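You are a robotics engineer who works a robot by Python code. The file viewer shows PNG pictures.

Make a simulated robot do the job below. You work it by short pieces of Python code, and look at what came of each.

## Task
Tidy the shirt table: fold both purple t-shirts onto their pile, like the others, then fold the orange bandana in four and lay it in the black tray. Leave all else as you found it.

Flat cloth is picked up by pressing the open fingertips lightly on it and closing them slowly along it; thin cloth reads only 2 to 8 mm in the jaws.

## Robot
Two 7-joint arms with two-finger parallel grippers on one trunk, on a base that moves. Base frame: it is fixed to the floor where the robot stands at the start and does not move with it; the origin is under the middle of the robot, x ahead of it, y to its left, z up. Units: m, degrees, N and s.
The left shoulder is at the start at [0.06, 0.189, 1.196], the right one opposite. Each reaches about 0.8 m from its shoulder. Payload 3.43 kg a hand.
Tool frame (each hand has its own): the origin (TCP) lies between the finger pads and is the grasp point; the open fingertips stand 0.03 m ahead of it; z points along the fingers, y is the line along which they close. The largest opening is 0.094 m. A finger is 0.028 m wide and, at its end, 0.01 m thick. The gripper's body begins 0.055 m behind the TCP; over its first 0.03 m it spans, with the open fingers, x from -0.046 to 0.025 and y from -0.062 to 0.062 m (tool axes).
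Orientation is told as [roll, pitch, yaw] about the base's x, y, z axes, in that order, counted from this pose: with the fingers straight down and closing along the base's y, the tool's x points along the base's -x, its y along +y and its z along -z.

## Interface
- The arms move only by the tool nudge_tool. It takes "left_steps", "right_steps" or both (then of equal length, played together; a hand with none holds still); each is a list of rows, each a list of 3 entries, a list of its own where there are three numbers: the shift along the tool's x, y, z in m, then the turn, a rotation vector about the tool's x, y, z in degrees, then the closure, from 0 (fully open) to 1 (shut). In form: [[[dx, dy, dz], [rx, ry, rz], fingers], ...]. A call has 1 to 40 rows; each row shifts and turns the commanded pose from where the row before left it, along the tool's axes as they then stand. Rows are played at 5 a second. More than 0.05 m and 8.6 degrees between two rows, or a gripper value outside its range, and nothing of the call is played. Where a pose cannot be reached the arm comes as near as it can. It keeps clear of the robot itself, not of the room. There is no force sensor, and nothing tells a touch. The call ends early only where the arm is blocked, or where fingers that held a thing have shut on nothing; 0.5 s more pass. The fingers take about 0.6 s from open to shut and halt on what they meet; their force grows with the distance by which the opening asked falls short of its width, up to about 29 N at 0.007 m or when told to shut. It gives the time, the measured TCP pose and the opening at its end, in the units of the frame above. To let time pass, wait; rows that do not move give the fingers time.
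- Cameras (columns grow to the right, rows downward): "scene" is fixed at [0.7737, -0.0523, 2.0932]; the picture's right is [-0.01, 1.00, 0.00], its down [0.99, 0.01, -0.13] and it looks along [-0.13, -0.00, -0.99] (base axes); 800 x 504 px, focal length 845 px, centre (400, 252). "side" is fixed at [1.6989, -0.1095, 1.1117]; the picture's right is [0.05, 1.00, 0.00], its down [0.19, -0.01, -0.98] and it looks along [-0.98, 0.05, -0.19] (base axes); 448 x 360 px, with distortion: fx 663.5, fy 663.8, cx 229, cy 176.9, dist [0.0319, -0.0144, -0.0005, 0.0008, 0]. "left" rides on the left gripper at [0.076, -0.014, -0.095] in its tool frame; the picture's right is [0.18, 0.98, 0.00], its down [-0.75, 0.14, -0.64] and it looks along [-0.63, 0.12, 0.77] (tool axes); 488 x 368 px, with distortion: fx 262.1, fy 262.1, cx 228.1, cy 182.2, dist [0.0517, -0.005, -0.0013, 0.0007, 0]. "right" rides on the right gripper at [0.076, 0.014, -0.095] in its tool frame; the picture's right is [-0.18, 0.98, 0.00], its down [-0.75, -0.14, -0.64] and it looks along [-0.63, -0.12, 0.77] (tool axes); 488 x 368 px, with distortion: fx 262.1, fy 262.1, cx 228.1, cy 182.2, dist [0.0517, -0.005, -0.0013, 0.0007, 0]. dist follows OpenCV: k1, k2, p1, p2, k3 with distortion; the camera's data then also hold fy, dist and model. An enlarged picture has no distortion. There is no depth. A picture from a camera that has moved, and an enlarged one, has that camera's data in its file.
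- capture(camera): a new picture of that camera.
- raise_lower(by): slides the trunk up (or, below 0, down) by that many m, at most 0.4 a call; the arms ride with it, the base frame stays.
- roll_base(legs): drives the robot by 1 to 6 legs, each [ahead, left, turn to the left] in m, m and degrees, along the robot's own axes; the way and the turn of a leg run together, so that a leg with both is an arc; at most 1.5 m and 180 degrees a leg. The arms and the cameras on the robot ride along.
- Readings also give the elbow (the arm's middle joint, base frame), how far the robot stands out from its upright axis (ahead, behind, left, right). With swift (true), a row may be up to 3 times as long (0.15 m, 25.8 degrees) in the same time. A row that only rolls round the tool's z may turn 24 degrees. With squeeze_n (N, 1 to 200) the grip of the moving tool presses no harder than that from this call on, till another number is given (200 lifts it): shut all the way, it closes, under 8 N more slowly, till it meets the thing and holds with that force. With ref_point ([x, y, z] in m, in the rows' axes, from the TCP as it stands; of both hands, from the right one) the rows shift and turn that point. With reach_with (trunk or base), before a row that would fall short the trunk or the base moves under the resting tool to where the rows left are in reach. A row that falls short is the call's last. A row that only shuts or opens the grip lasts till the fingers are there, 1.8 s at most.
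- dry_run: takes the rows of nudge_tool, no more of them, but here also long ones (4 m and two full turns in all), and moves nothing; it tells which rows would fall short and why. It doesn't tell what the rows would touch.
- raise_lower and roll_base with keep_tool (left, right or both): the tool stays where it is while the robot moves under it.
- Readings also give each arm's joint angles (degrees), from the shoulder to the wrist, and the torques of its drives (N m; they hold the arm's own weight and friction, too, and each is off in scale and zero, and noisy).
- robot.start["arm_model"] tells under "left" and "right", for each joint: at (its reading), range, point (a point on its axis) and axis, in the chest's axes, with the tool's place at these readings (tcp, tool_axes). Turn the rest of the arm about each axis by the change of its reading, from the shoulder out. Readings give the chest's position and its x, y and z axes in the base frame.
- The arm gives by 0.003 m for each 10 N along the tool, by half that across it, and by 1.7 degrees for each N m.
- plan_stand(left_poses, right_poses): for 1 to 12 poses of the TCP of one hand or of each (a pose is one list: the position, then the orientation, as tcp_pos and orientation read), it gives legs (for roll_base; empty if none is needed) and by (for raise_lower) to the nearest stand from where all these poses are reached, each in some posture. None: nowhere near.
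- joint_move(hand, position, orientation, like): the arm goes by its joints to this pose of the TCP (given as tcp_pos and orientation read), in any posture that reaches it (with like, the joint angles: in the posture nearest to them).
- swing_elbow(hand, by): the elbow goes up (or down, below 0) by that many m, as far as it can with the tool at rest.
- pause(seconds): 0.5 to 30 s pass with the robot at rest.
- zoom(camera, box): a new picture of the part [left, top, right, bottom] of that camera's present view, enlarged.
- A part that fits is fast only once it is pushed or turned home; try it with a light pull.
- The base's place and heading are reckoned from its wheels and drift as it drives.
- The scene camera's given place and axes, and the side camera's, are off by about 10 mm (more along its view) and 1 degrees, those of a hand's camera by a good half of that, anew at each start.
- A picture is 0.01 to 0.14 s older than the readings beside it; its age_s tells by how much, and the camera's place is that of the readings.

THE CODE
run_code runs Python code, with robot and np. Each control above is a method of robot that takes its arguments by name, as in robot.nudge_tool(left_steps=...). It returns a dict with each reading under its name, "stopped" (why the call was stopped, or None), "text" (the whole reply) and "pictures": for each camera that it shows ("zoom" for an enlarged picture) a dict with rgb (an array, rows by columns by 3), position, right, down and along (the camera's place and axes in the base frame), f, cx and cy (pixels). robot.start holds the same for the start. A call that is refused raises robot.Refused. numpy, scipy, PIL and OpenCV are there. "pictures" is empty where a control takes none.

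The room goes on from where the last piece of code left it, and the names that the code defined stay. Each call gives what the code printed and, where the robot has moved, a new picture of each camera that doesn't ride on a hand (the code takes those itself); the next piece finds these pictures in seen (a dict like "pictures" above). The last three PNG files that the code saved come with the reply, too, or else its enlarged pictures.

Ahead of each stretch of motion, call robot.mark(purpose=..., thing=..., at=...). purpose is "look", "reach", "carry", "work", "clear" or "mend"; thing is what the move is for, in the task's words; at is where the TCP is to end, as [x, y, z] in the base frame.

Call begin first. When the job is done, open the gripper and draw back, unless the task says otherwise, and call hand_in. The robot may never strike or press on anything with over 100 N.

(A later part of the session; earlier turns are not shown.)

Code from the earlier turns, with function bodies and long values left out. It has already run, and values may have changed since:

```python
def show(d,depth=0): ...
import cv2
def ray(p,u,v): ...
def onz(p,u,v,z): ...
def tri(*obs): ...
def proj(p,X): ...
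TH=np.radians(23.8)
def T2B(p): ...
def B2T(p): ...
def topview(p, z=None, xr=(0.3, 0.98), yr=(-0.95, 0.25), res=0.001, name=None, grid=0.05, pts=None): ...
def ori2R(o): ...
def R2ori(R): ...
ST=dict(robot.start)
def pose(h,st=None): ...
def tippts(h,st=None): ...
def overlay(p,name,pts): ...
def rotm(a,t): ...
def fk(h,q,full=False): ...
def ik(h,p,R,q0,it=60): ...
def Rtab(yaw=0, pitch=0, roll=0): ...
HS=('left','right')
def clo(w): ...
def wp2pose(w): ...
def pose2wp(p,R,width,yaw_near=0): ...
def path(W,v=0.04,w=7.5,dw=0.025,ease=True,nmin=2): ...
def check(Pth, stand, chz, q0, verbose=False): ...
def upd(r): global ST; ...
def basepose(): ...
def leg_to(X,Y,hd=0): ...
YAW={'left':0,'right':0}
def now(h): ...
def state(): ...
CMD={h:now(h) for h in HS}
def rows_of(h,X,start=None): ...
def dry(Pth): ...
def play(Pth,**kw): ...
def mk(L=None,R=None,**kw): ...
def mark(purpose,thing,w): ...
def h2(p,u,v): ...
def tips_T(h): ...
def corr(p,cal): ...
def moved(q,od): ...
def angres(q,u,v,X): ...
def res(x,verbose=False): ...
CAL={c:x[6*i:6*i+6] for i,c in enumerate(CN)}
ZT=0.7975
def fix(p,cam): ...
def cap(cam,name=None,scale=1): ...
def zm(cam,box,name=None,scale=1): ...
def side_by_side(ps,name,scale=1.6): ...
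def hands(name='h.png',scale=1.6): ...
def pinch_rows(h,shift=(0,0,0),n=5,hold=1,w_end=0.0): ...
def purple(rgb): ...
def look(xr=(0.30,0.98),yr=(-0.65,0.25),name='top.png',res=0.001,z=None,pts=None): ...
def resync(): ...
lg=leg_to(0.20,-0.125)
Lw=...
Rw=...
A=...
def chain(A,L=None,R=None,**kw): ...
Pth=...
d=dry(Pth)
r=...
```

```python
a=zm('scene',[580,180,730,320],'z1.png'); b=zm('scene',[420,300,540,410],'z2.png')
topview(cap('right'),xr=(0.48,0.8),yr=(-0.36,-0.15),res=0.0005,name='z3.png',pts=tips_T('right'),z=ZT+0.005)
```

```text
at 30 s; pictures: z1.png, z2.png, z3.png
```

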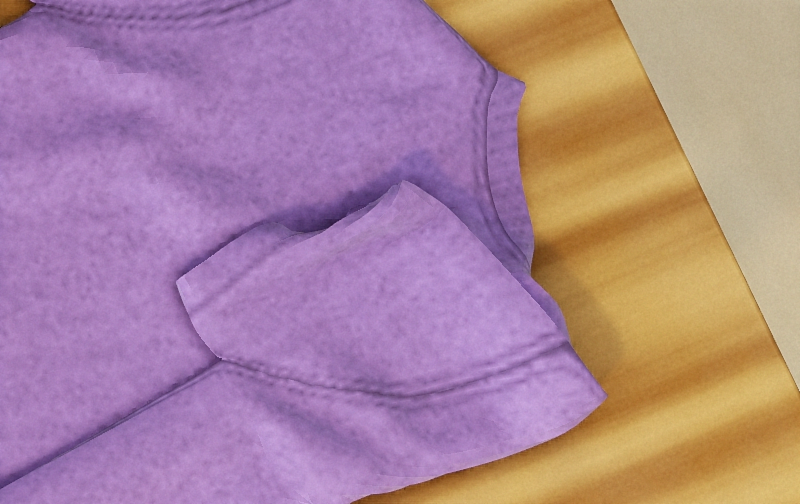

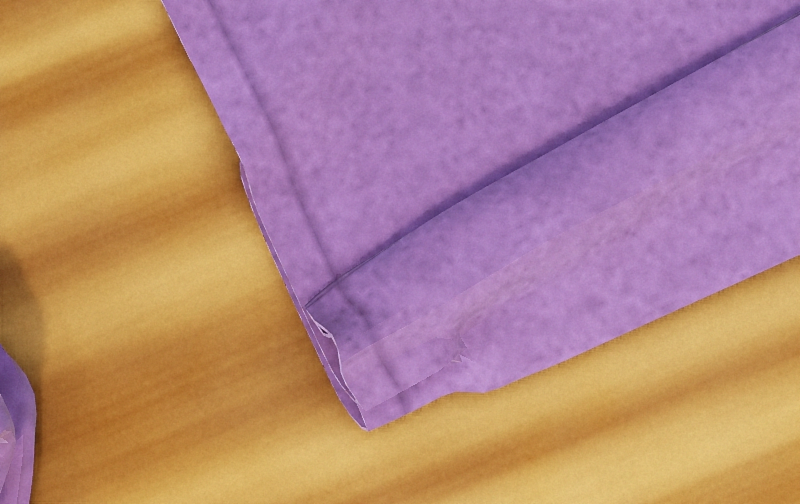

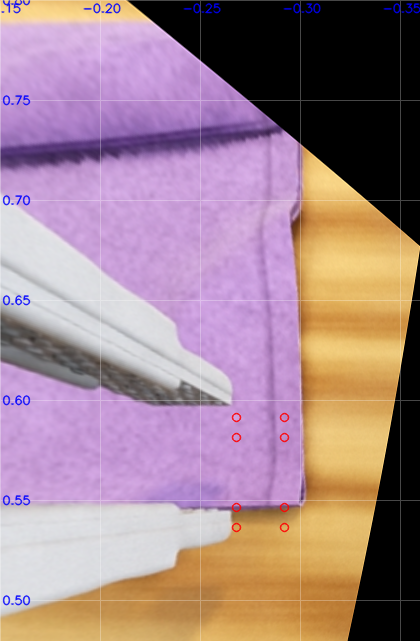

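```python
from scipy.optimize import minimize
ODO=np.zeros(3)  # world = Rz(ODO[2]) @ told + ODO[:2]   (base axes)
def t2w(p,R=None,od=None):
    od=ODO if od is None else od; Rz=rotm([0,0,1],od[2]); q=Rz@np.array(p,float)+np.r_[od[:2],0]
    return q if R is None else (q,Rz@R)
def now(h):
    p,R=t2w(*pose(h)); return pose2wp(p,R,ST[h+'_width'],YAW[h])
def basepose():
    x,y,h=ST['robot x, y, heading']; p=B2T(t2w([x,y,0])); return p[0],p[1],h+np.degrees(ODO[2])-np.degrees(TH)
def leg_to(X,Y,hd=0):
    bx,by,bh=basepose(); th=np.radians(hd-bh); d=rotm([0,0,1],-np.radians(bh))@np.array([X-bx,Y-by,0])
    V=np.eye(2) if abs(th)<1e-4 else np.array([[np.sin(th),-(1-np.cos(th))],[1-np.cos(th),np.sin(th)]])/th
    a=np.linalg.solve(V,d[:2]); return [float(a[0]),float(a[1]),float(np.degrees(th))]
def fix(p,cam):
    q=corr(p,CAL[cam])
    if cam in HS: q=moved(q,ODO)
    q['cam']=cam; q['st']=dict(ST); return q
def tips_T(h):
    p,R=t2w(*pose(h)); w=ST[h+'_width']/2
    return [B2T(p+R@np.array([sx*0.013,sy*ww,0.03])) for sy in(-1,1) for sx in (-1,1) for ww in (w,w+0.01)]
def boxpts(p,R,xr,yr,zr): return np.array([p+R@np.array([x,y,z]) for x in xr for y in yr for z in zr])
def robmask(pic):
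    m=np.zeros(pic['rgb'].shape[:2],np.uint8); st=pic['st']
    def hull(P): cv2.fillConvexPoly(m,cv2.convexHull(np.clip(proj(pic,P),-3000,3000).astype(np.int32)),1)
    if pic['cam'] in HS:
        h=pic['cam']; p,R=t2w(*pose(h,st)); w=st[h+'_width']/2
        for s in(-1,1): hull(boxpts(p,R,(-0.018,0.018),(s*(w-0.003),s*(w+0.02)),(-0.04,0.033)))
        cv2.fillPoly(m,[np.array([[0,232],[488,268],[488,368],[0,368]] if h=='left' else [[0,270],[488,222],[488,368],[0,368]])],1)
    else:
        C=np.array(st['chest axes']).T; c0=np.array(st['chest position'])
        for h in HS:
            p,R=t2w(*pose(h,st)); t,Rt,P,A=fk(h,st[h+'_joint angles'],True); P=np.array([t2w(c0+C@x) for x in P])
            for a,b in zip(P[:-1],P[1:]): hull(np.vstack([boxpts(a,np.eye(3),*[(-0.058,0.058)]*3),boxpts(b,np.eye(3),*[(-0.052,0.052)]*3)]))
            hull(boxpts(p,R,(-0.05,0.04),(-0.07,0.07),(-0.18,0.032))); hull(boxpts(p,R,(0,0.11),(-0.04,0.04),(-0.15,-0.08)))
    return m
def register(apply=True,z=0.003,cams=HS,rot=True,dmax=0.33):
    global ODO
    sc=cap('scene'); D=[]
    def feat(rgb):
        f=rgb.astype(np.float32)+4; return np.dstack([np.log(f[...,2]/f[...,1]),np.log(f[...,0]/f[...,1]),0.5*np.log(f.sum(2))])
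    res_=0.0015; xr=(0.34,0.94); yr=(-0.94,0.20)
    def rect(p,img): return topview({**p,'rgb':img},z=ZT+z,xr=xr,yr=yr,res=res_,grid=0)
    def hp(F,m):
        m=m.astype(np.float32)[...,None]; g=lambda a,s: cv2.GaussianBlur(a,(0,0),s).reshape(a.shape)
        return g(F*m,1.2)/(g(m,1.2)+1e-4)-g(F*m,12)/(g(m,12)+1e-4)
    ms=rect(sc,(1-robmask(sc))*255)>250; Fs=hp(feat(rect(sc,sc['rgb'])),ms)
    xs=np.arange(xr[1],xr[0],-res_); ys=np.arange(yr[1],yr[0],-res_); X,Y=np.meshgrid(xs,ys,indexing='ij')
    tab=(X>0.362)&(X<0.92)&(Y<0.172)&(Y>-0.90)
    for h in cams:
        p=cap(h); c=B2T(p['position']); m=(rect(p,(1-robmask(p))*255)>250)&(np.hypot(X-c[0],Y-c[1])<dmax)&tab
        Fh=hp(feat(rect(p,p['rgb'])),m); m=cv2.erode(m.astype(np.uint8),np.ones((5,5)))>0
        D.append((X[m],Y[m],Fh[m]))
    cen=np.array([np.mean(np.concatenate([d[i] for d in D])) for i in(0,1)])
    from scipy.ndimage import map_coordinates
    def sc1(t,d):
        x=d[0]+t[0]-t[2]*(d[1]-cen[1]); y=d[1]+t[1]+t[2]*(d[0]-cen[0]); ij=[(xr[1]-x)/res_,(yr[1]-y)/res_]
        ok=map_coordinates(ms.astype(np.float32),ij,order=1)>0.99
        if ok.sum()<200: return 0.
        a=np.stack([map_coordinates(Fs[...,k],ij,order=1) for k in range(3)],1)[ok]; b=d[2][ok]
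        return float((a*b).sum()/np.sqrt((a*a).sum()*(b*b).sum()))
    for h,d in zip(cams,D):
        o=minimize(lambda t:-sc1([t[0],t[1],0],d),[0,0],method='Nelder-Mead',options=dict(initial_simplex=[[0,0],[0.008,0],[0,0.008]],xatol=1e-4,fatol=1e-4)); print(h,'shift mm',np.round(o.x*1000,1),'ncc',round(-o.fun,3),len(d[0]))
    o=minimize(lambda t:-sum(sc1([t[0],t[1],t[2]*rot],d) for d in D)+(t[2]/0.1)**2,[0,0,0],method='Nelder-Mead',options=dict(initial_simplex=[[0,0,0],[0.008,0,0],[0,0.008,0],[0,0,0.01]],xatol=1e-4,fatol=1e-4))
    t=o.x*[1,1,rot]; print('joint',np.round(t[:2]*1000,1),np.degrees(t[2]),-o.fun/len(D))
    if apply: shift_world(t[:2],t[2],cen)
def shift_world(d,th=0,cen=(0,0)):
    global ODO
    c=T2B([*cen,0]); Rz=rotm([0,0,1],th); tt=Rz@(np.r_[ODO[:2],0]-c)+c+T2B([*d,0]); ODO=np.r_[tt[:2],ODO[2]+th]
    for h in HS:
        CMD[h][:2]=(Rz@np.r_[CMD[h][:2]-cen,0])[:2]+cen+np.array(d); CMD[h][3]+=np.degrees(th)
register()
state()
a=topview(cap('right'),xr=(0.48,0.8),yr=(-0.36,-0.15),res=0.0005,name='z1.png',pts=tips_T('right'),z=ZT+0.005)
a=topview(cap('left'),xr=(0.40,0.8),yr=(-0.12,0.18),res=0.0005,name='z2.png',pts=tips_T('left'),z=ZT+0.005)
```

```text
left shift mm [-7.9  5.8] ncc 0.371 22987
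right shift mm [-10.1   1.1] ncc 0.769 24573
joint [-9.1  2.3] -0.3331211843146131 0.5519950823566776
t 30.5 base [ 0.194 -0.118 -0.133] chest z 1.2003
left [  0.4812   0.0229   0.0599 -90.4331   0.2008   0.0985   0.04  ] q [-11.5, 43.3, 17.3, 133.9, 0.4, -14.8, -79.1] tau [-0.82, -15.22, -7.73, -0.42, -0.09, 0.03, 0.02]
right [ 0.5539 -0.2776  0.06   89.6669  0.1    -0.0006  0.035 ] q [-6.1, 44.0, 16.0, 119.7, -6.3, 0.1, -77.5] tau [-0.47, -16.4, -9.85, -0.81, 0.02, 0.05, -0.14]
at 30 s; pictures: z1.png, z2.png
```

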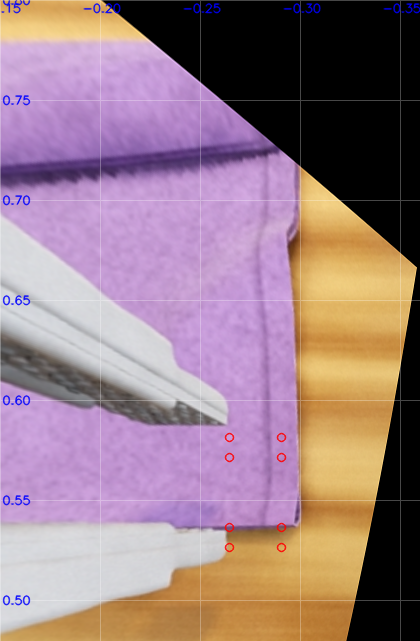

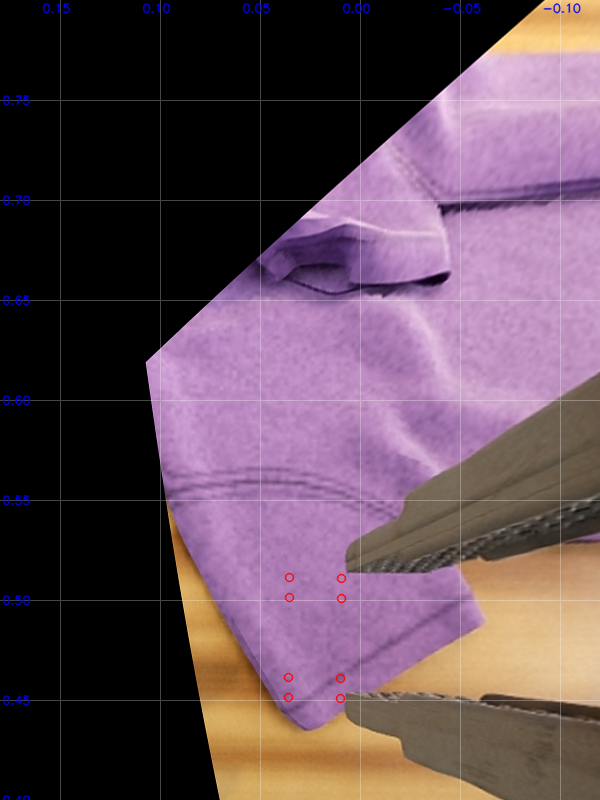

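```python
def down_rows(tgt,zs=(0.016,0.006)):
    return [[*tgt[:2],tgt[2]+z,*tgt[3:]] for z in zs]+[list(tgt)]
gl=[0.477,0.022,0.001,-90,0,0,0.039]; gr=[0.551,-0.279,0.002,90,0,0,0.036]
mark('reach','flat purple t-shirt',gl)
A={'left':np.array(down_rows(gl)+[gl]),'right':np.array(down_rows(gr)+[gr])}
r=play(A)
e={h:(now(h)-CMD[h])[2] for h in HS}; print(e)
if all(0.0008<v<0.006 for v in e.values()):
    r=play({'left':pinch_rows('left',(0.016,0,0)),'right':pinch_rows('right',(0.015,0,0))})
hands('z1.png')
```

```text
left cmd [  0.477   0.022   0.001 -90.      0.      0.      0.039] err mm [-1.3  0.3  2.9] deg [ 0.1 -0.1 -0. ] w 0.0371 tau [-1.01, -12.76, -6.38, -0.4]
right cmd [ 0.551 -0.279  0.002 90.     0.     0.     0.036] err mm [-1.3 -0.6  2.8] deg [-0.4  0.4 -0.2] w 0.0348 tau [-1.62, -13.73, -6.64, -0.45]
{'left': np.float64(0.0029000456926013838), 'right': np.float64(0.002800913844650534)}
left cmd [  0.493   0.022   0.001 -90.      0.      0.      0.   ] err mm [-2.2  0.9  2.9] deg [ 0.2 -0.1 -0.2] w 0.0032 tau [-1.08, -15.46, -8.39, -1.49]
right cmd [ 0.566 -0.279  0.002 90.     0.     0.     0.   ] err mm [-3.2 -0.   3. ] deg [ 0.1  0.  -0.3] w 0.003 tau [-0.13, -14.52, -8.75, -1.79]
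at 33 s; pictures: scene, side, z1.png
```

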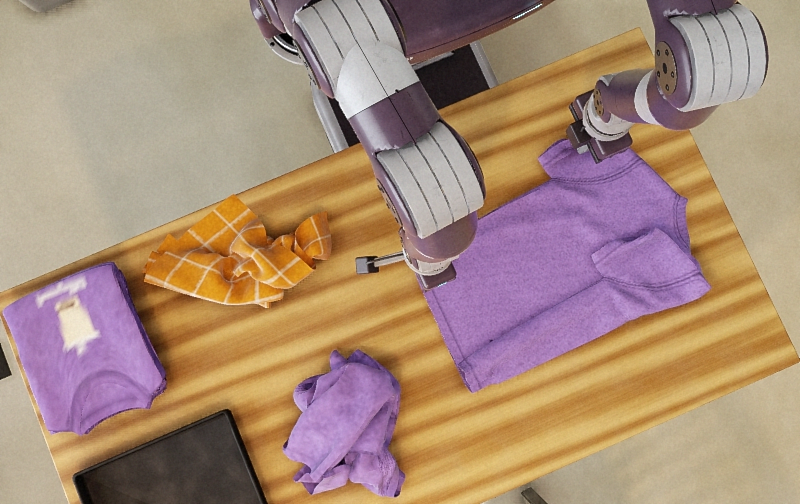

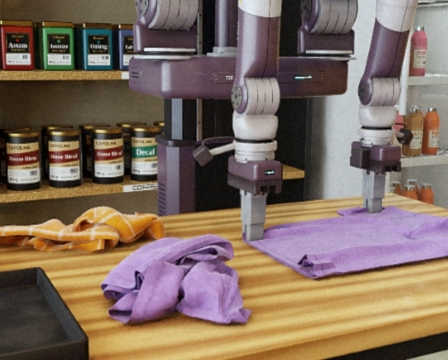

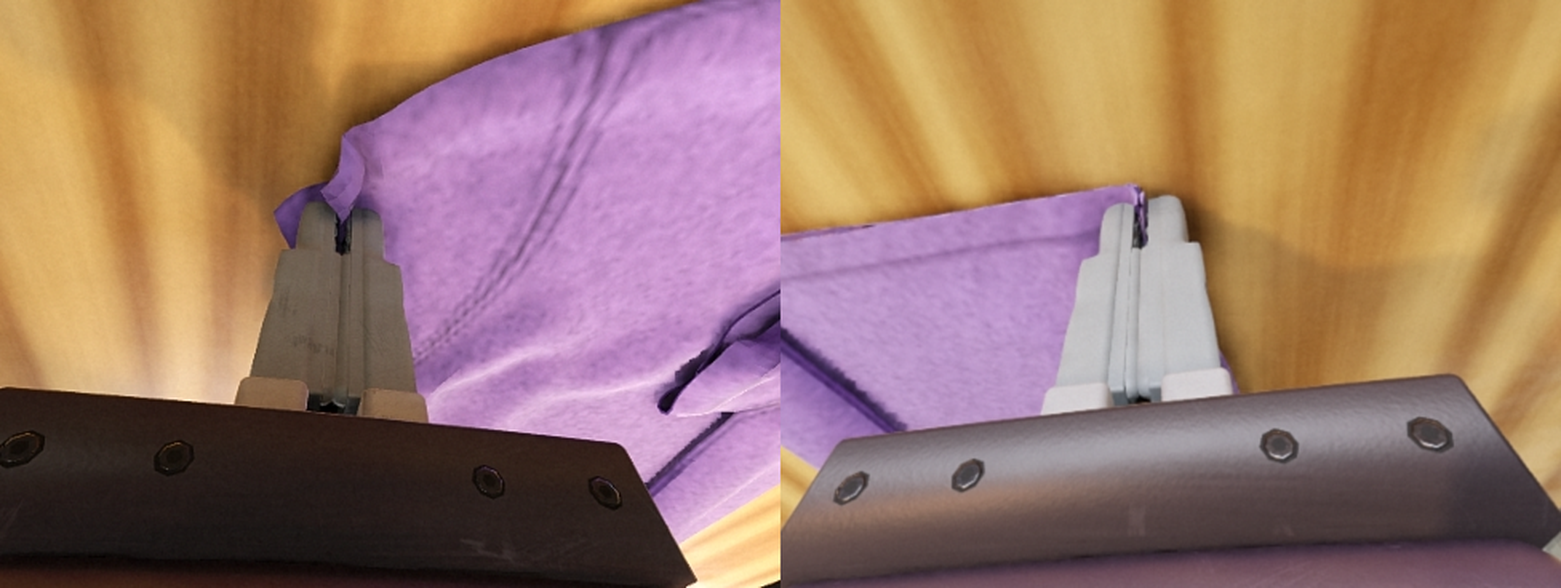

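```python
Lw=[[0.505,0.023,0.06,-90,0,0,0],[0.585,0.025,0.118,-90,0,0,0],[0.685,0.027,0.088,-90,-4,0,0],[0.717,0.027,0.024,-90,-6,0,0]]
Rw=[[0.572,-0.279,0.025,90,0,0,0],[0.608,-0.279,0.055,90,-6,0,0],[0.645,-0.279,0.045,90,-15,0,0],[0.647,-0.279,0.015,90,-18,0,0]]
Pth=mk(L=Lw,R=Rw,v=0.033); print(len(Pth['left'])); d=dry(Pth)
if 'every row' in d['text']:
    mark('work','flat purple t-shirt',Pth['left'][-1])
    r=play(Pth); hands('z1.png'); look(); zm('side',[200,170,448,340],'z2.png',2)
```

```text
12
DRY: every row is in reach
left cmd [  0.717   0.027   0.024 -90.     -6.      0.      0.   ] err mm [-0.6  0.5 -0.2] deg [ 0.1  0.1 -0. ] w 0.0032 tau [-1.34, -25.07, -12.76, -4.38]
right cmd [  0.647  -0.279   0.015  90.    -18.      0.      0.   ] err mm [-1.3 -0.7  0.5] deg [ 0.1  0.  -0.3] w 0.003 tau [-0.51, -22.13, -11.66, -2.03]
at 36 s; pictures: scene, side, z1.png, top.png, z2.png
```

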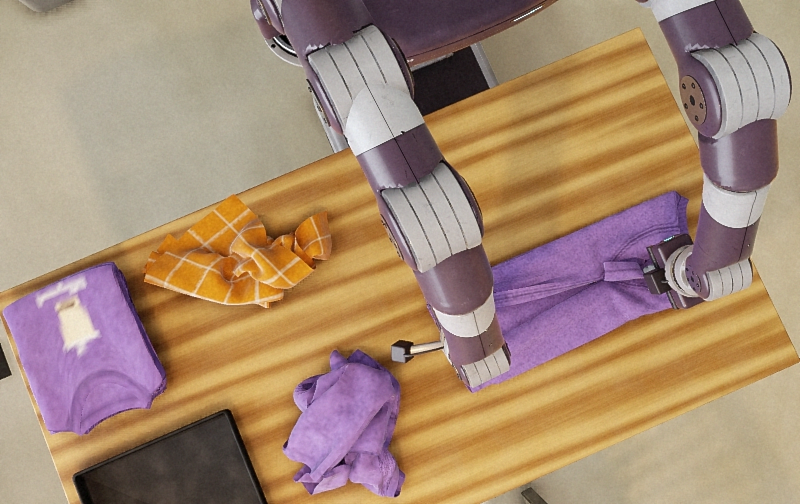

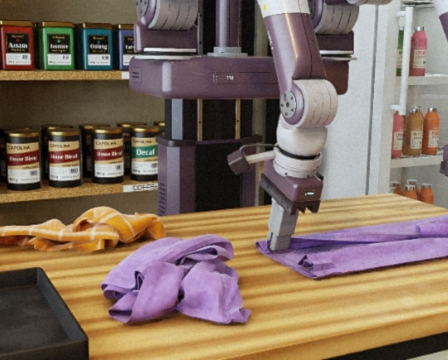

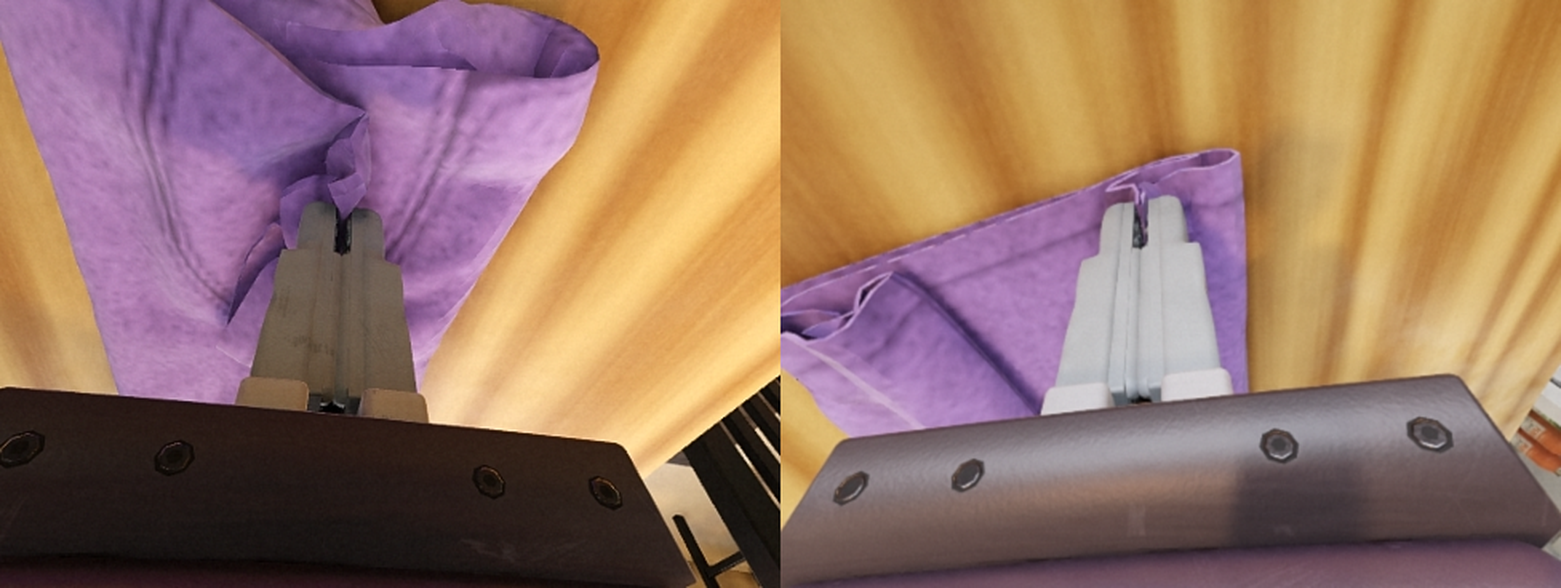

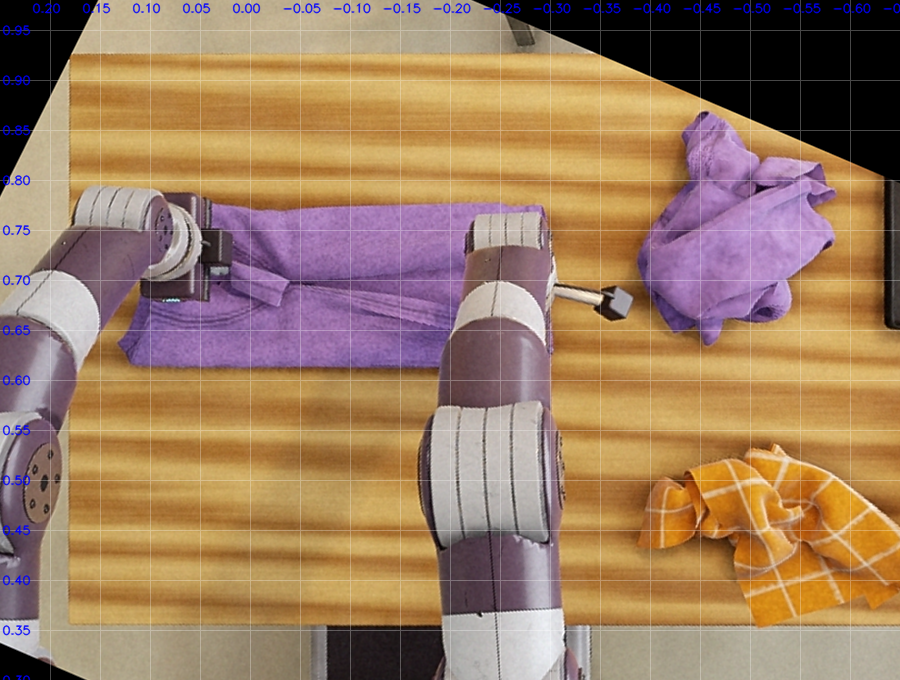

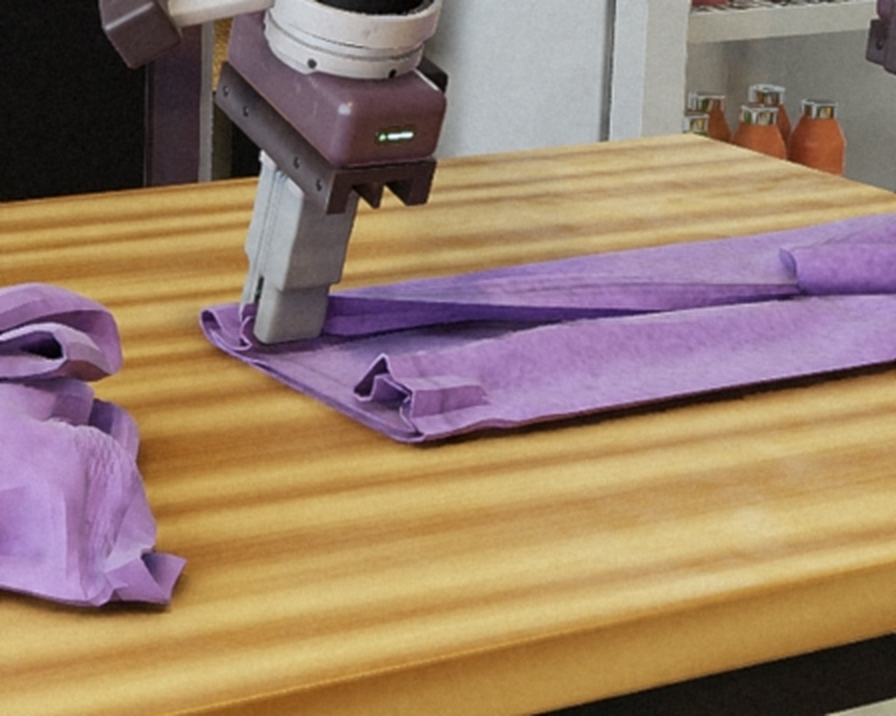

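```python
mark('clear','flat purple t-shirt',[0.75,0.027,0.08,-90,0,0,0.04])
XL=np.array([[0.722,0.027,0.023,-90,-5,0,0.012],[0.730,0.027,0.022,-90,-3,0,0.026],[0.738,0.027,0.022,-90,-2,0,0.032],[0.748,0.027,0.024,-90,0,0,0.032],[0.757,0.027,0.04,-90,2,0,0.034],[0.757,0.02,0.07,-90,4,0,0.038],[0.755,0.01,0.09,-90,4,0,0.04]])
XR=np.array([[0.652,-0.279,0.015,90,-14,0,0.012],[0.660,-0.279,0.014,90,-9,0,0.026],[0.670,-0.279,0.013,90,-4,0,0.030],[0.684,-0.279,0.013,90,0,0,0.030],[0.694,-0.279,0.025,90,0,0,0.032],[0.685,-0.285,0.06,90,0,0,0.036],[0.67,-0.295,0.08,90,0,0,0.04]])
Pth={'left':XL,'right':XR}; d=dry(Pth)
if 'every row' in d['text']:
    r=play(Pth); hands('z1.png'); look(); zm('side',[230,190,448,310],'z2.png',2)
```

```text
DRY: every row is in reach
left cmd [  0.755   0.01    0.09  -90.      4.      0.      0.04 ] err mm [-0.5  0.3  0.8] deg [-0.  -0.1 -0.1] w 0.0403 tau [-1.32, -23.51, -13.56, -5.65]
right cmd [ 0.67  -0.295  0.08  90.     0.     0.     0.04 ] err mm [-1.6 -0.7  0.7] deg [-0.  -0.  -0.1] w 0.04 tau [-0.94, -19.28, -12.15, -2.72]
at 38 s; pictures: scene, side, z1.png, top.png, z2.png
```

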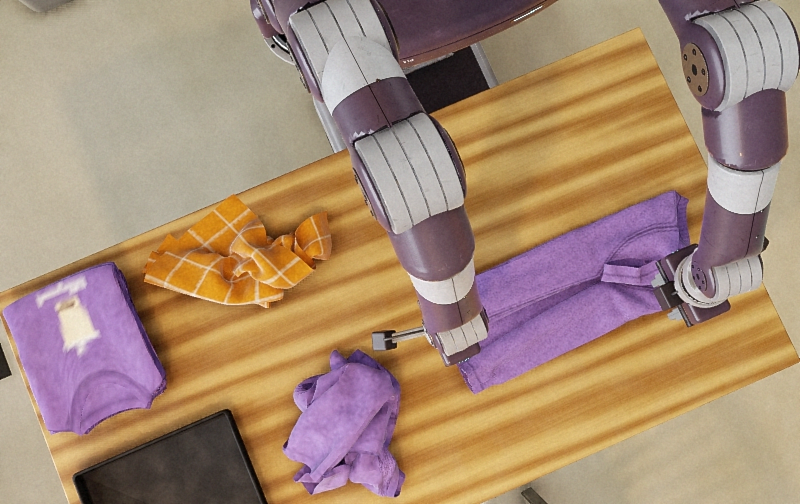

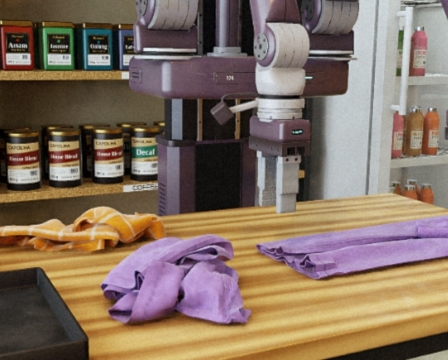

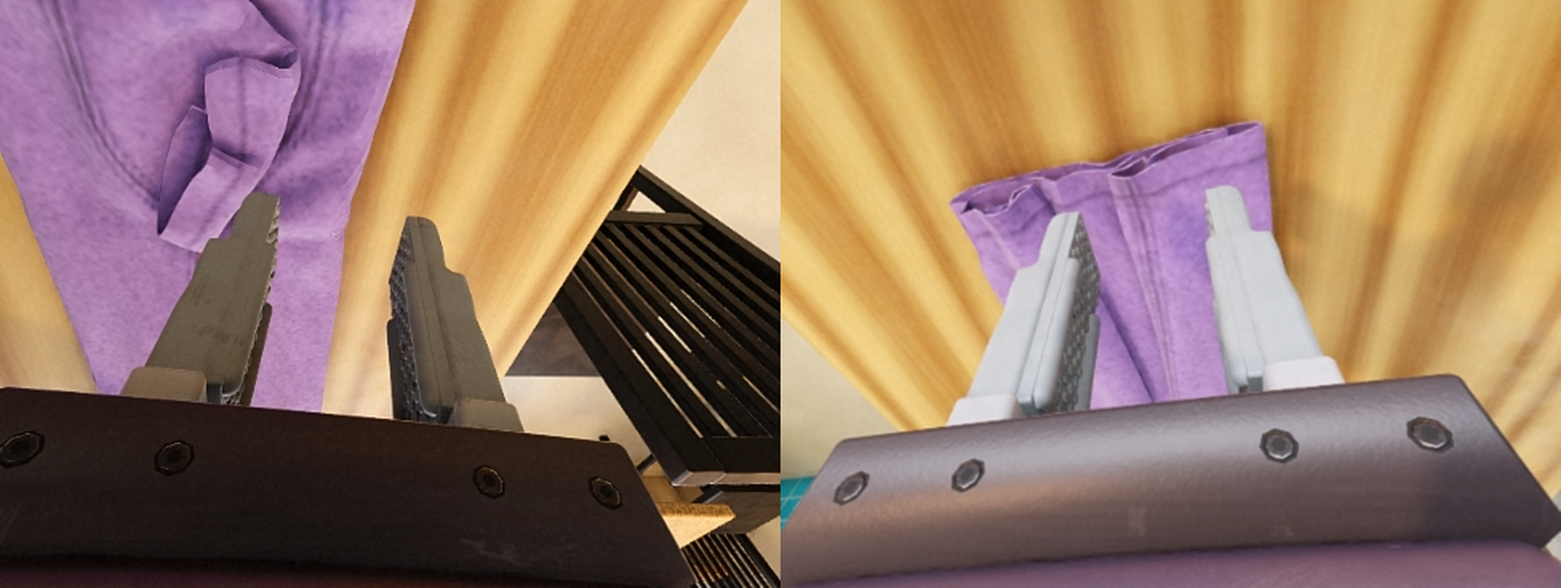

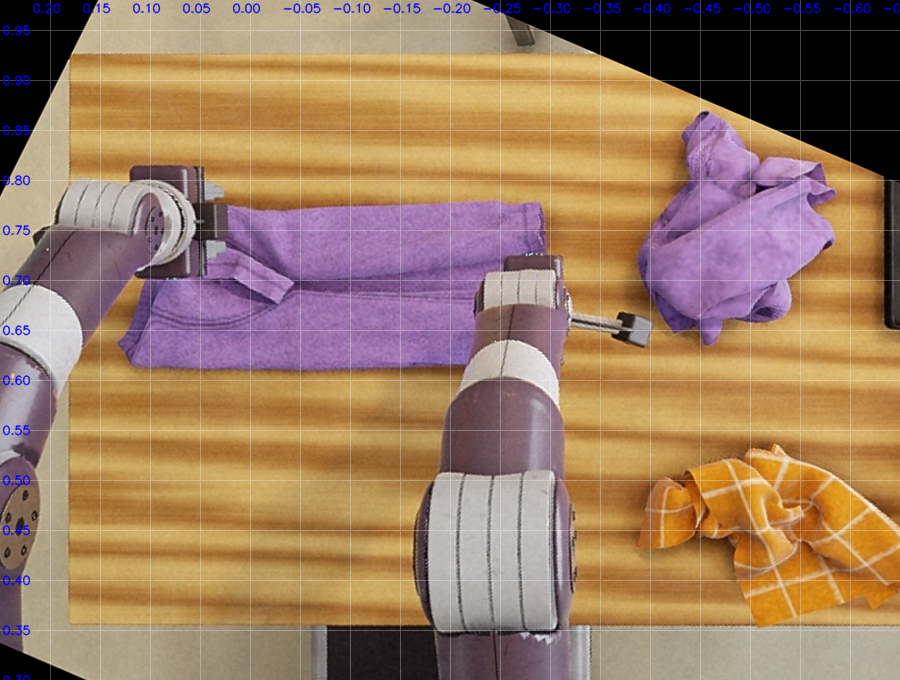

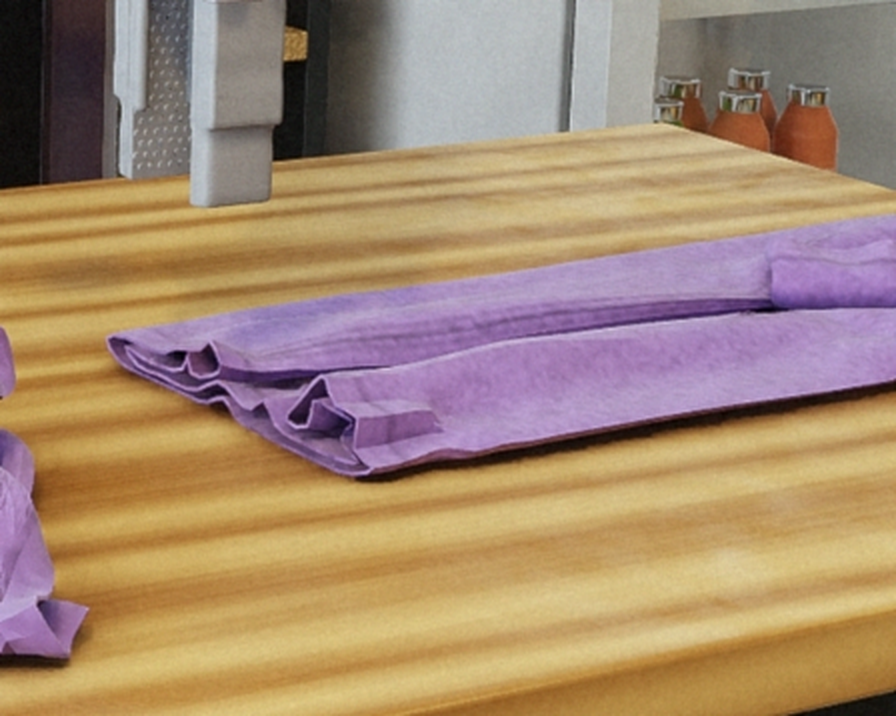

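```python
def rigid(c0,c1,ang,holds,n=12,lead=1.0):
    # holds: {hand: waypoint}; turn about the moving centre c
    W={h:[] for h in holds}
    for s in np.linspace(0,1,n+1):
        a=ang*s; c=np.array(c0)+(np.array(c1)-np.array(c0))*s**lead
        for h,w in holds.items():
            x=np.array(w,float); x[:2]=c+(rotm([0,0,1],np.radians(a))@np.r_[x[:2]-c0,0])[:2]; x[3]+=a; W[h].append(x)
    return W
hl=[0.695,0.035,0.008,-90,0,0,0.07]; hr=[0.695,-0.22,0.006,90,0,0,0.07]
A=mk(L=[[0.70,0.033,0.04,-90,0,0,0.07],hl],R=[[0.693,-0.225,0.04,90,0,0,0.07],hr],v=0.035)
B=path(rigid(np.array([0.695,0.035]),np.array([0.385,-0.118]),90,{'left':hl,'right':hr}),v=0.025,w=5)
Pth={h:np.vstack([A[h],B[h]]) for h in HS}; print(len(A['left']),len(B['left'])); d=dry(Pth)
q0={h:ST[h+'_joint angles'] for h in HS}
o=check(Pth,basepose(),ST['chest position'][2],q0); print({h:(np.round(o[h][0].max(),4),np.round(o[h][1][-1])) for h in o})
a=zm('left',[0,0,300,226],'z1.png',2)
```

```text
5 20
DRY: every row is in reach
{'left': (np.float64(0.0003), array([-55.,  48.,  29., 121.,  -0., -18.,  55.])), 'right': (np.float64(0.0003), array([ -26.,   67.,    4.,   89.,    0.,   20., -154.]))}
at 38 s; pictures: scene, side, z1.png
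```

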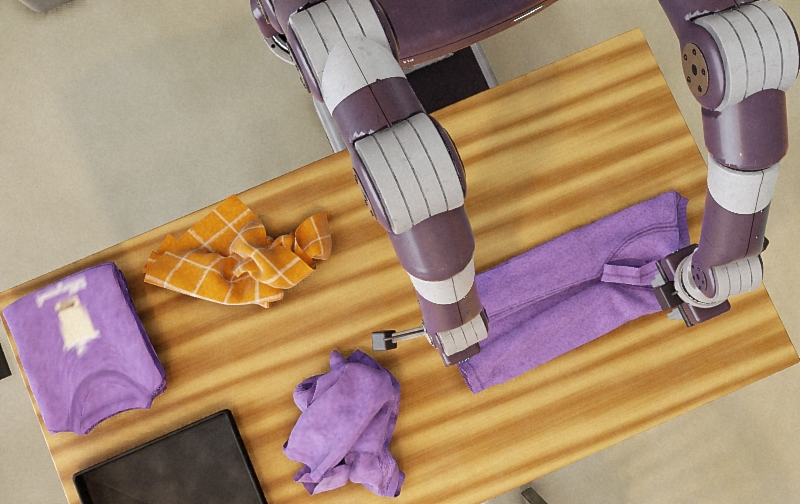

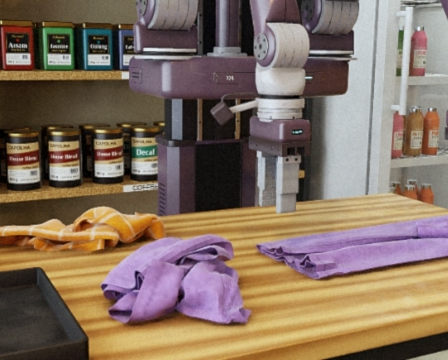

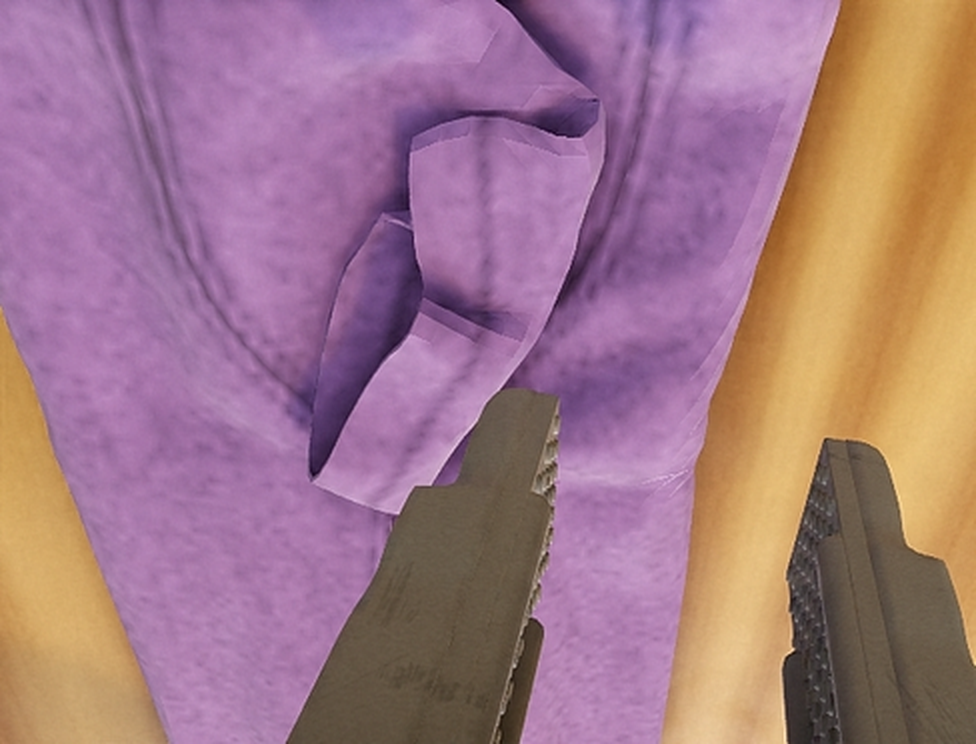

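```python
hl=[0.695,0.035,0.007,-90,0,0,0.094]; hr=[0.695,-0.22,0.007,90,0,0,0.094]
A=mk(L=[[0.698,0.034,0.048,-90,0,0,0.094],[0.695,0.035,0.016,-90,0,0,0.094]],R=[[0.693,-0.224,0.04,90,0,0,0.094],[0.695,-0.22,0.016,90,0,0,0.094]],v=0.035)
A={'left':np.vstack([A['left'],hl]),'right':np.vstack([A['right'],hr])}
mark('reach','flat purple t-shirt',hl)
r=play(A); hands('z1.png')
```

```text
left cmd [  0.695   0.035   0.007 -90.      0.      0.      0.094] err mm [-0.6  0.7  0.4] deg [-0.  -0.  -0.1] w 0.094 tau [-1.09, -23.66, -11.92, -3.58]
right cmd [ 0.695 -0.22   0.007 90.     0.     0.     0.094] err mm [-1.7 -0.2  1. ] deg [-0.  -0.2 -0.2] w 0.092 tau [-0.3, -20.7, -11.55, -2.27]
at 40 s; pictures: scene, side, z1.png
```

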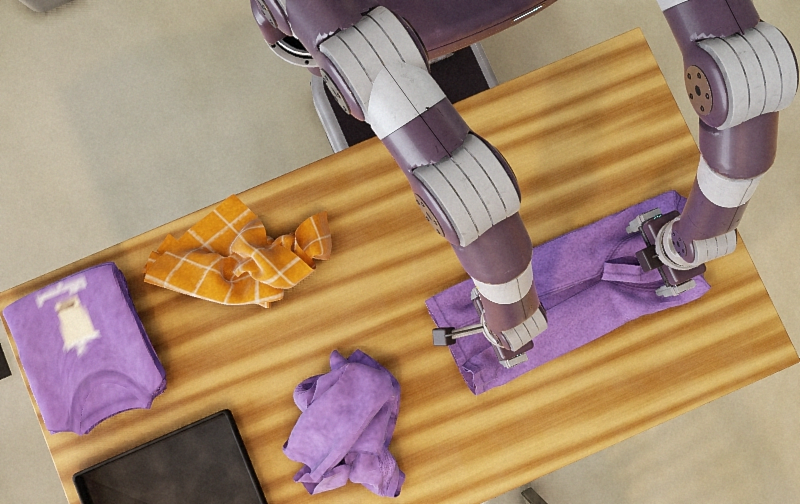

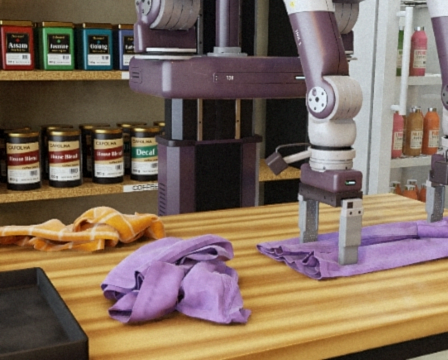

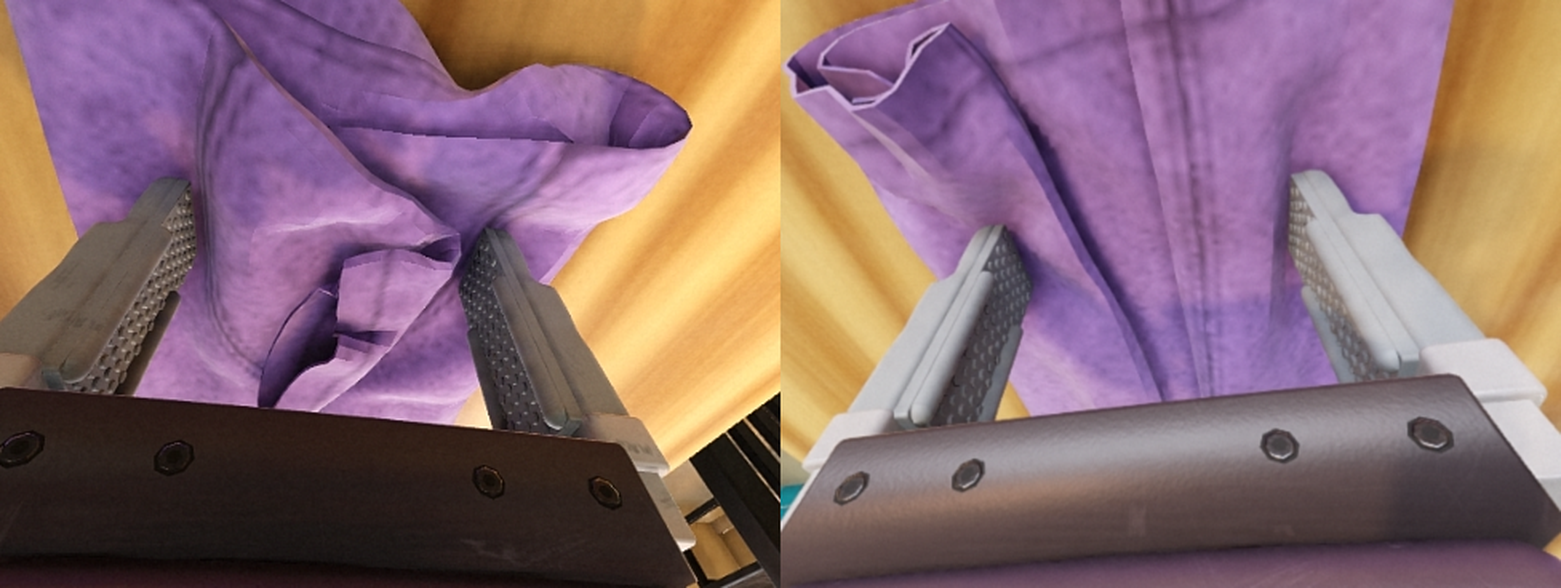

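```python
hl[2]=0.0045; hr[2]=0.005
B=path(rigid(np.array([0.695,0.035]),np.array([0.385,-0.118]),90,{'left':hl,'right':hr}),v=0.025,w=5)
B={'left':np.vstack([hl,B['left']]),'right':np.vstack([hr,B['right']])}
mark('work','flat purple t-shirt',B['left'][-1])
r=play({h:B[h][:8] for h in HS}); hands('z1.png'); look()
```

```text
left cmd [  0.5881  -0.0177   0.0045 -58.9737   0.       0.       0.094 ] err mm [-1.1  0.9  1.3] deg [ 0.   0.2 -0.1] w 0.0939 tau [-1.47, -18.49, -8.91, -1.67]
right cmd [  0.7195  -0.2364   0.005  121.0263   0.       0.       0.094 ] err mm [-0.7 -0.7  2.2] deg [-0.2  0.  -0.2] w 0.0919 tau [-1.35, -19.21, -10.36, -2.17]
at 42 s; pictures: scene, side, z1.png, top.png
```

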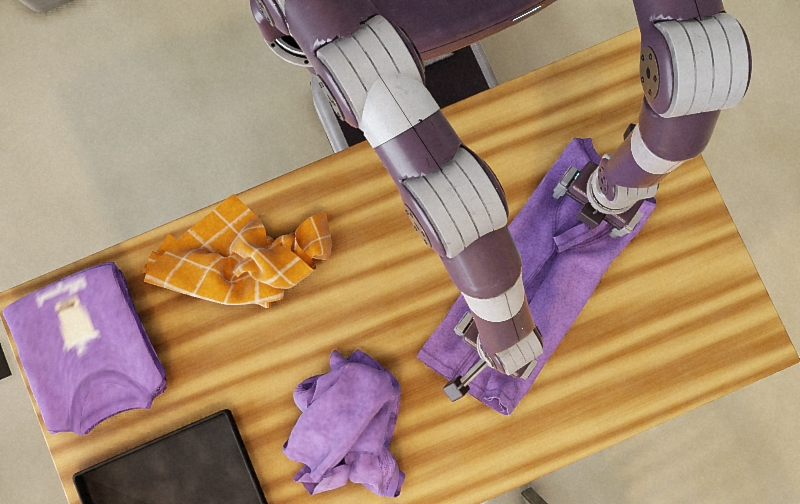

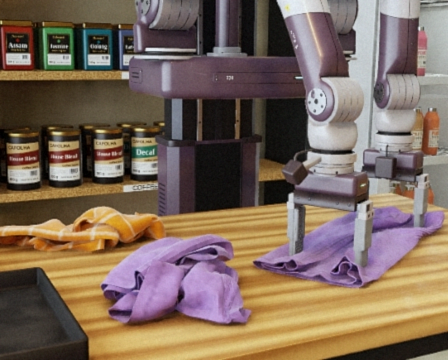

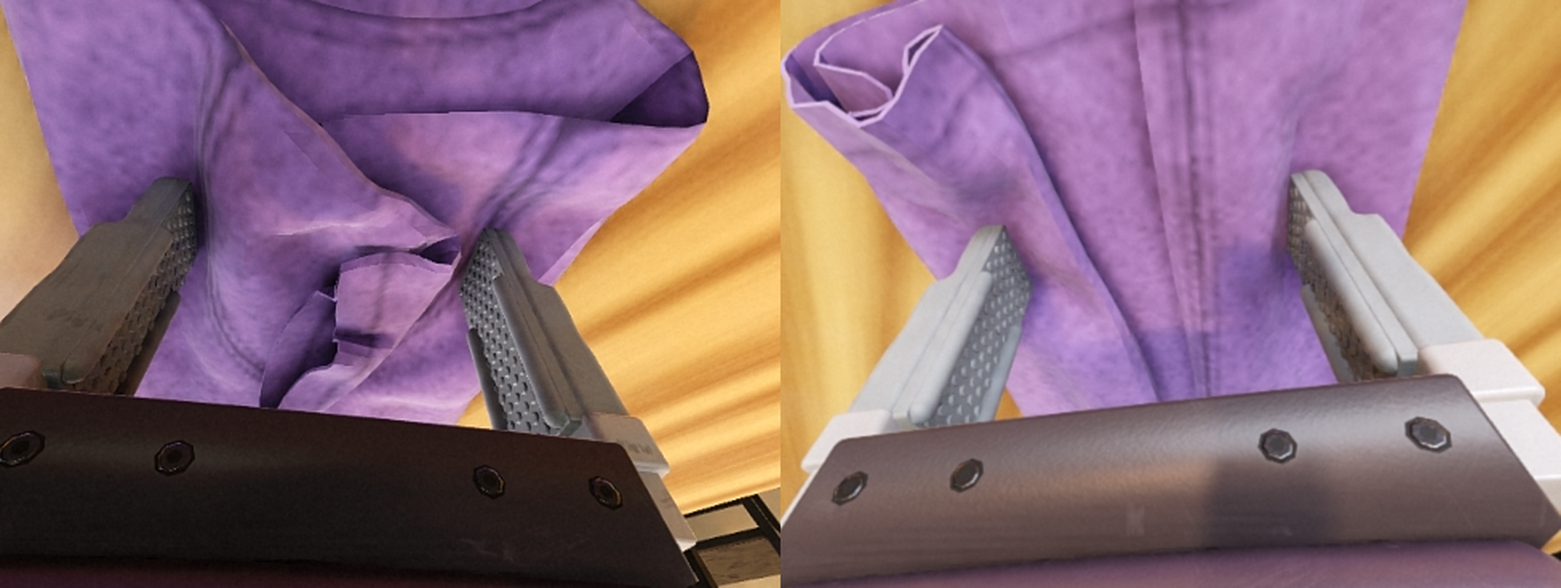

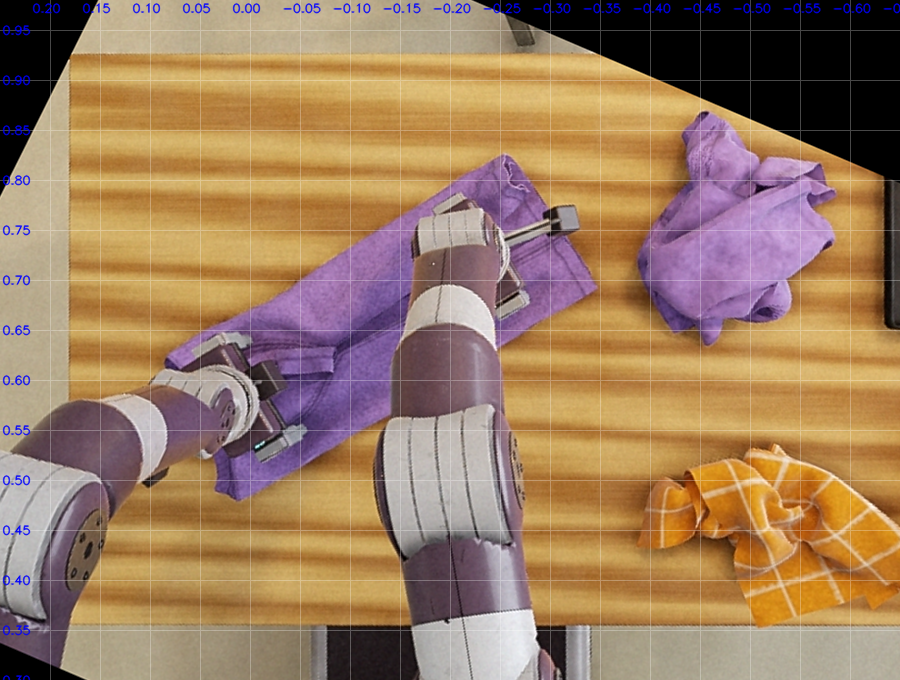

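```python
r=play({h:B[h][8:] for h in HS})
Lw=[[0.387,-0.118,0.05,0,0,0,0.09],[0.50,-0.055,0.10,-45,0,0,0.06],[0.66,-0.05,0.08,-85,0,0,0.04],[0.695,-0.058,0.05,-90,0,0,0.037]]
Rw=[[0.64,-0.12,0.05,180,0,0,0.09],[0.67,-0.18,0.085,135,0,0,0.06],[0.693,-0.185,0.07,95,0,0,0.04],[0.695,-0.18,0.05,90,0,0,0.037]]
Pth=mk(L=Lw,R=Rw,v=0.045,w=8.3); d=dry(Pth)
look()
```

```text
STOPPED: stopped in row 13 (right hand): the arm was blocked; the commanded pose is now the measured one
time: 46.0
left_tcp_pos: [0.4214, 0.0635, 0.8346]
left_orientation: [0.3, -0.7, 20.1]
left_width: 0.094
left_joint angles: [-50.7, 41.7, 37.7, 115.9, 2.7, -15.7, 44.2]
left_joint torques: [-11.41, -11.34, -5.41, 0.59, -0.11, -0.01, 0.05]
left_elbow: [0.4521, 0.0439, 1.31]
right_tcp_pos: [0.6619, 0.1458, 0.8357]
right_orientation: [0.0, 0.7, -160.8]
right_width: 0.092
right_joint angles: [-24.1, 66.4, 3.8, 88.6, -1.0, 20.5, -150.2]
right_joint torques: [-0.72, -18.33, -11.83, -2.51, -0.04, 0.01, -0.11]
right_elbow: [0.571, 0.0479, 1.281]
left joints allow a turn about the tool's z of: [100.0, -
DRY: left hand would fall short: row 2, 3, 4, 5, 6, 7 (row 2: the arm would meet the robot's body; short by 0.021 m and 1.0 degrees; another posture of the arm reaches the last pose; with reach_with the robot looks for a place from which the rows are in reach)
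at 46 s; pictures: scene, side, top.png
```

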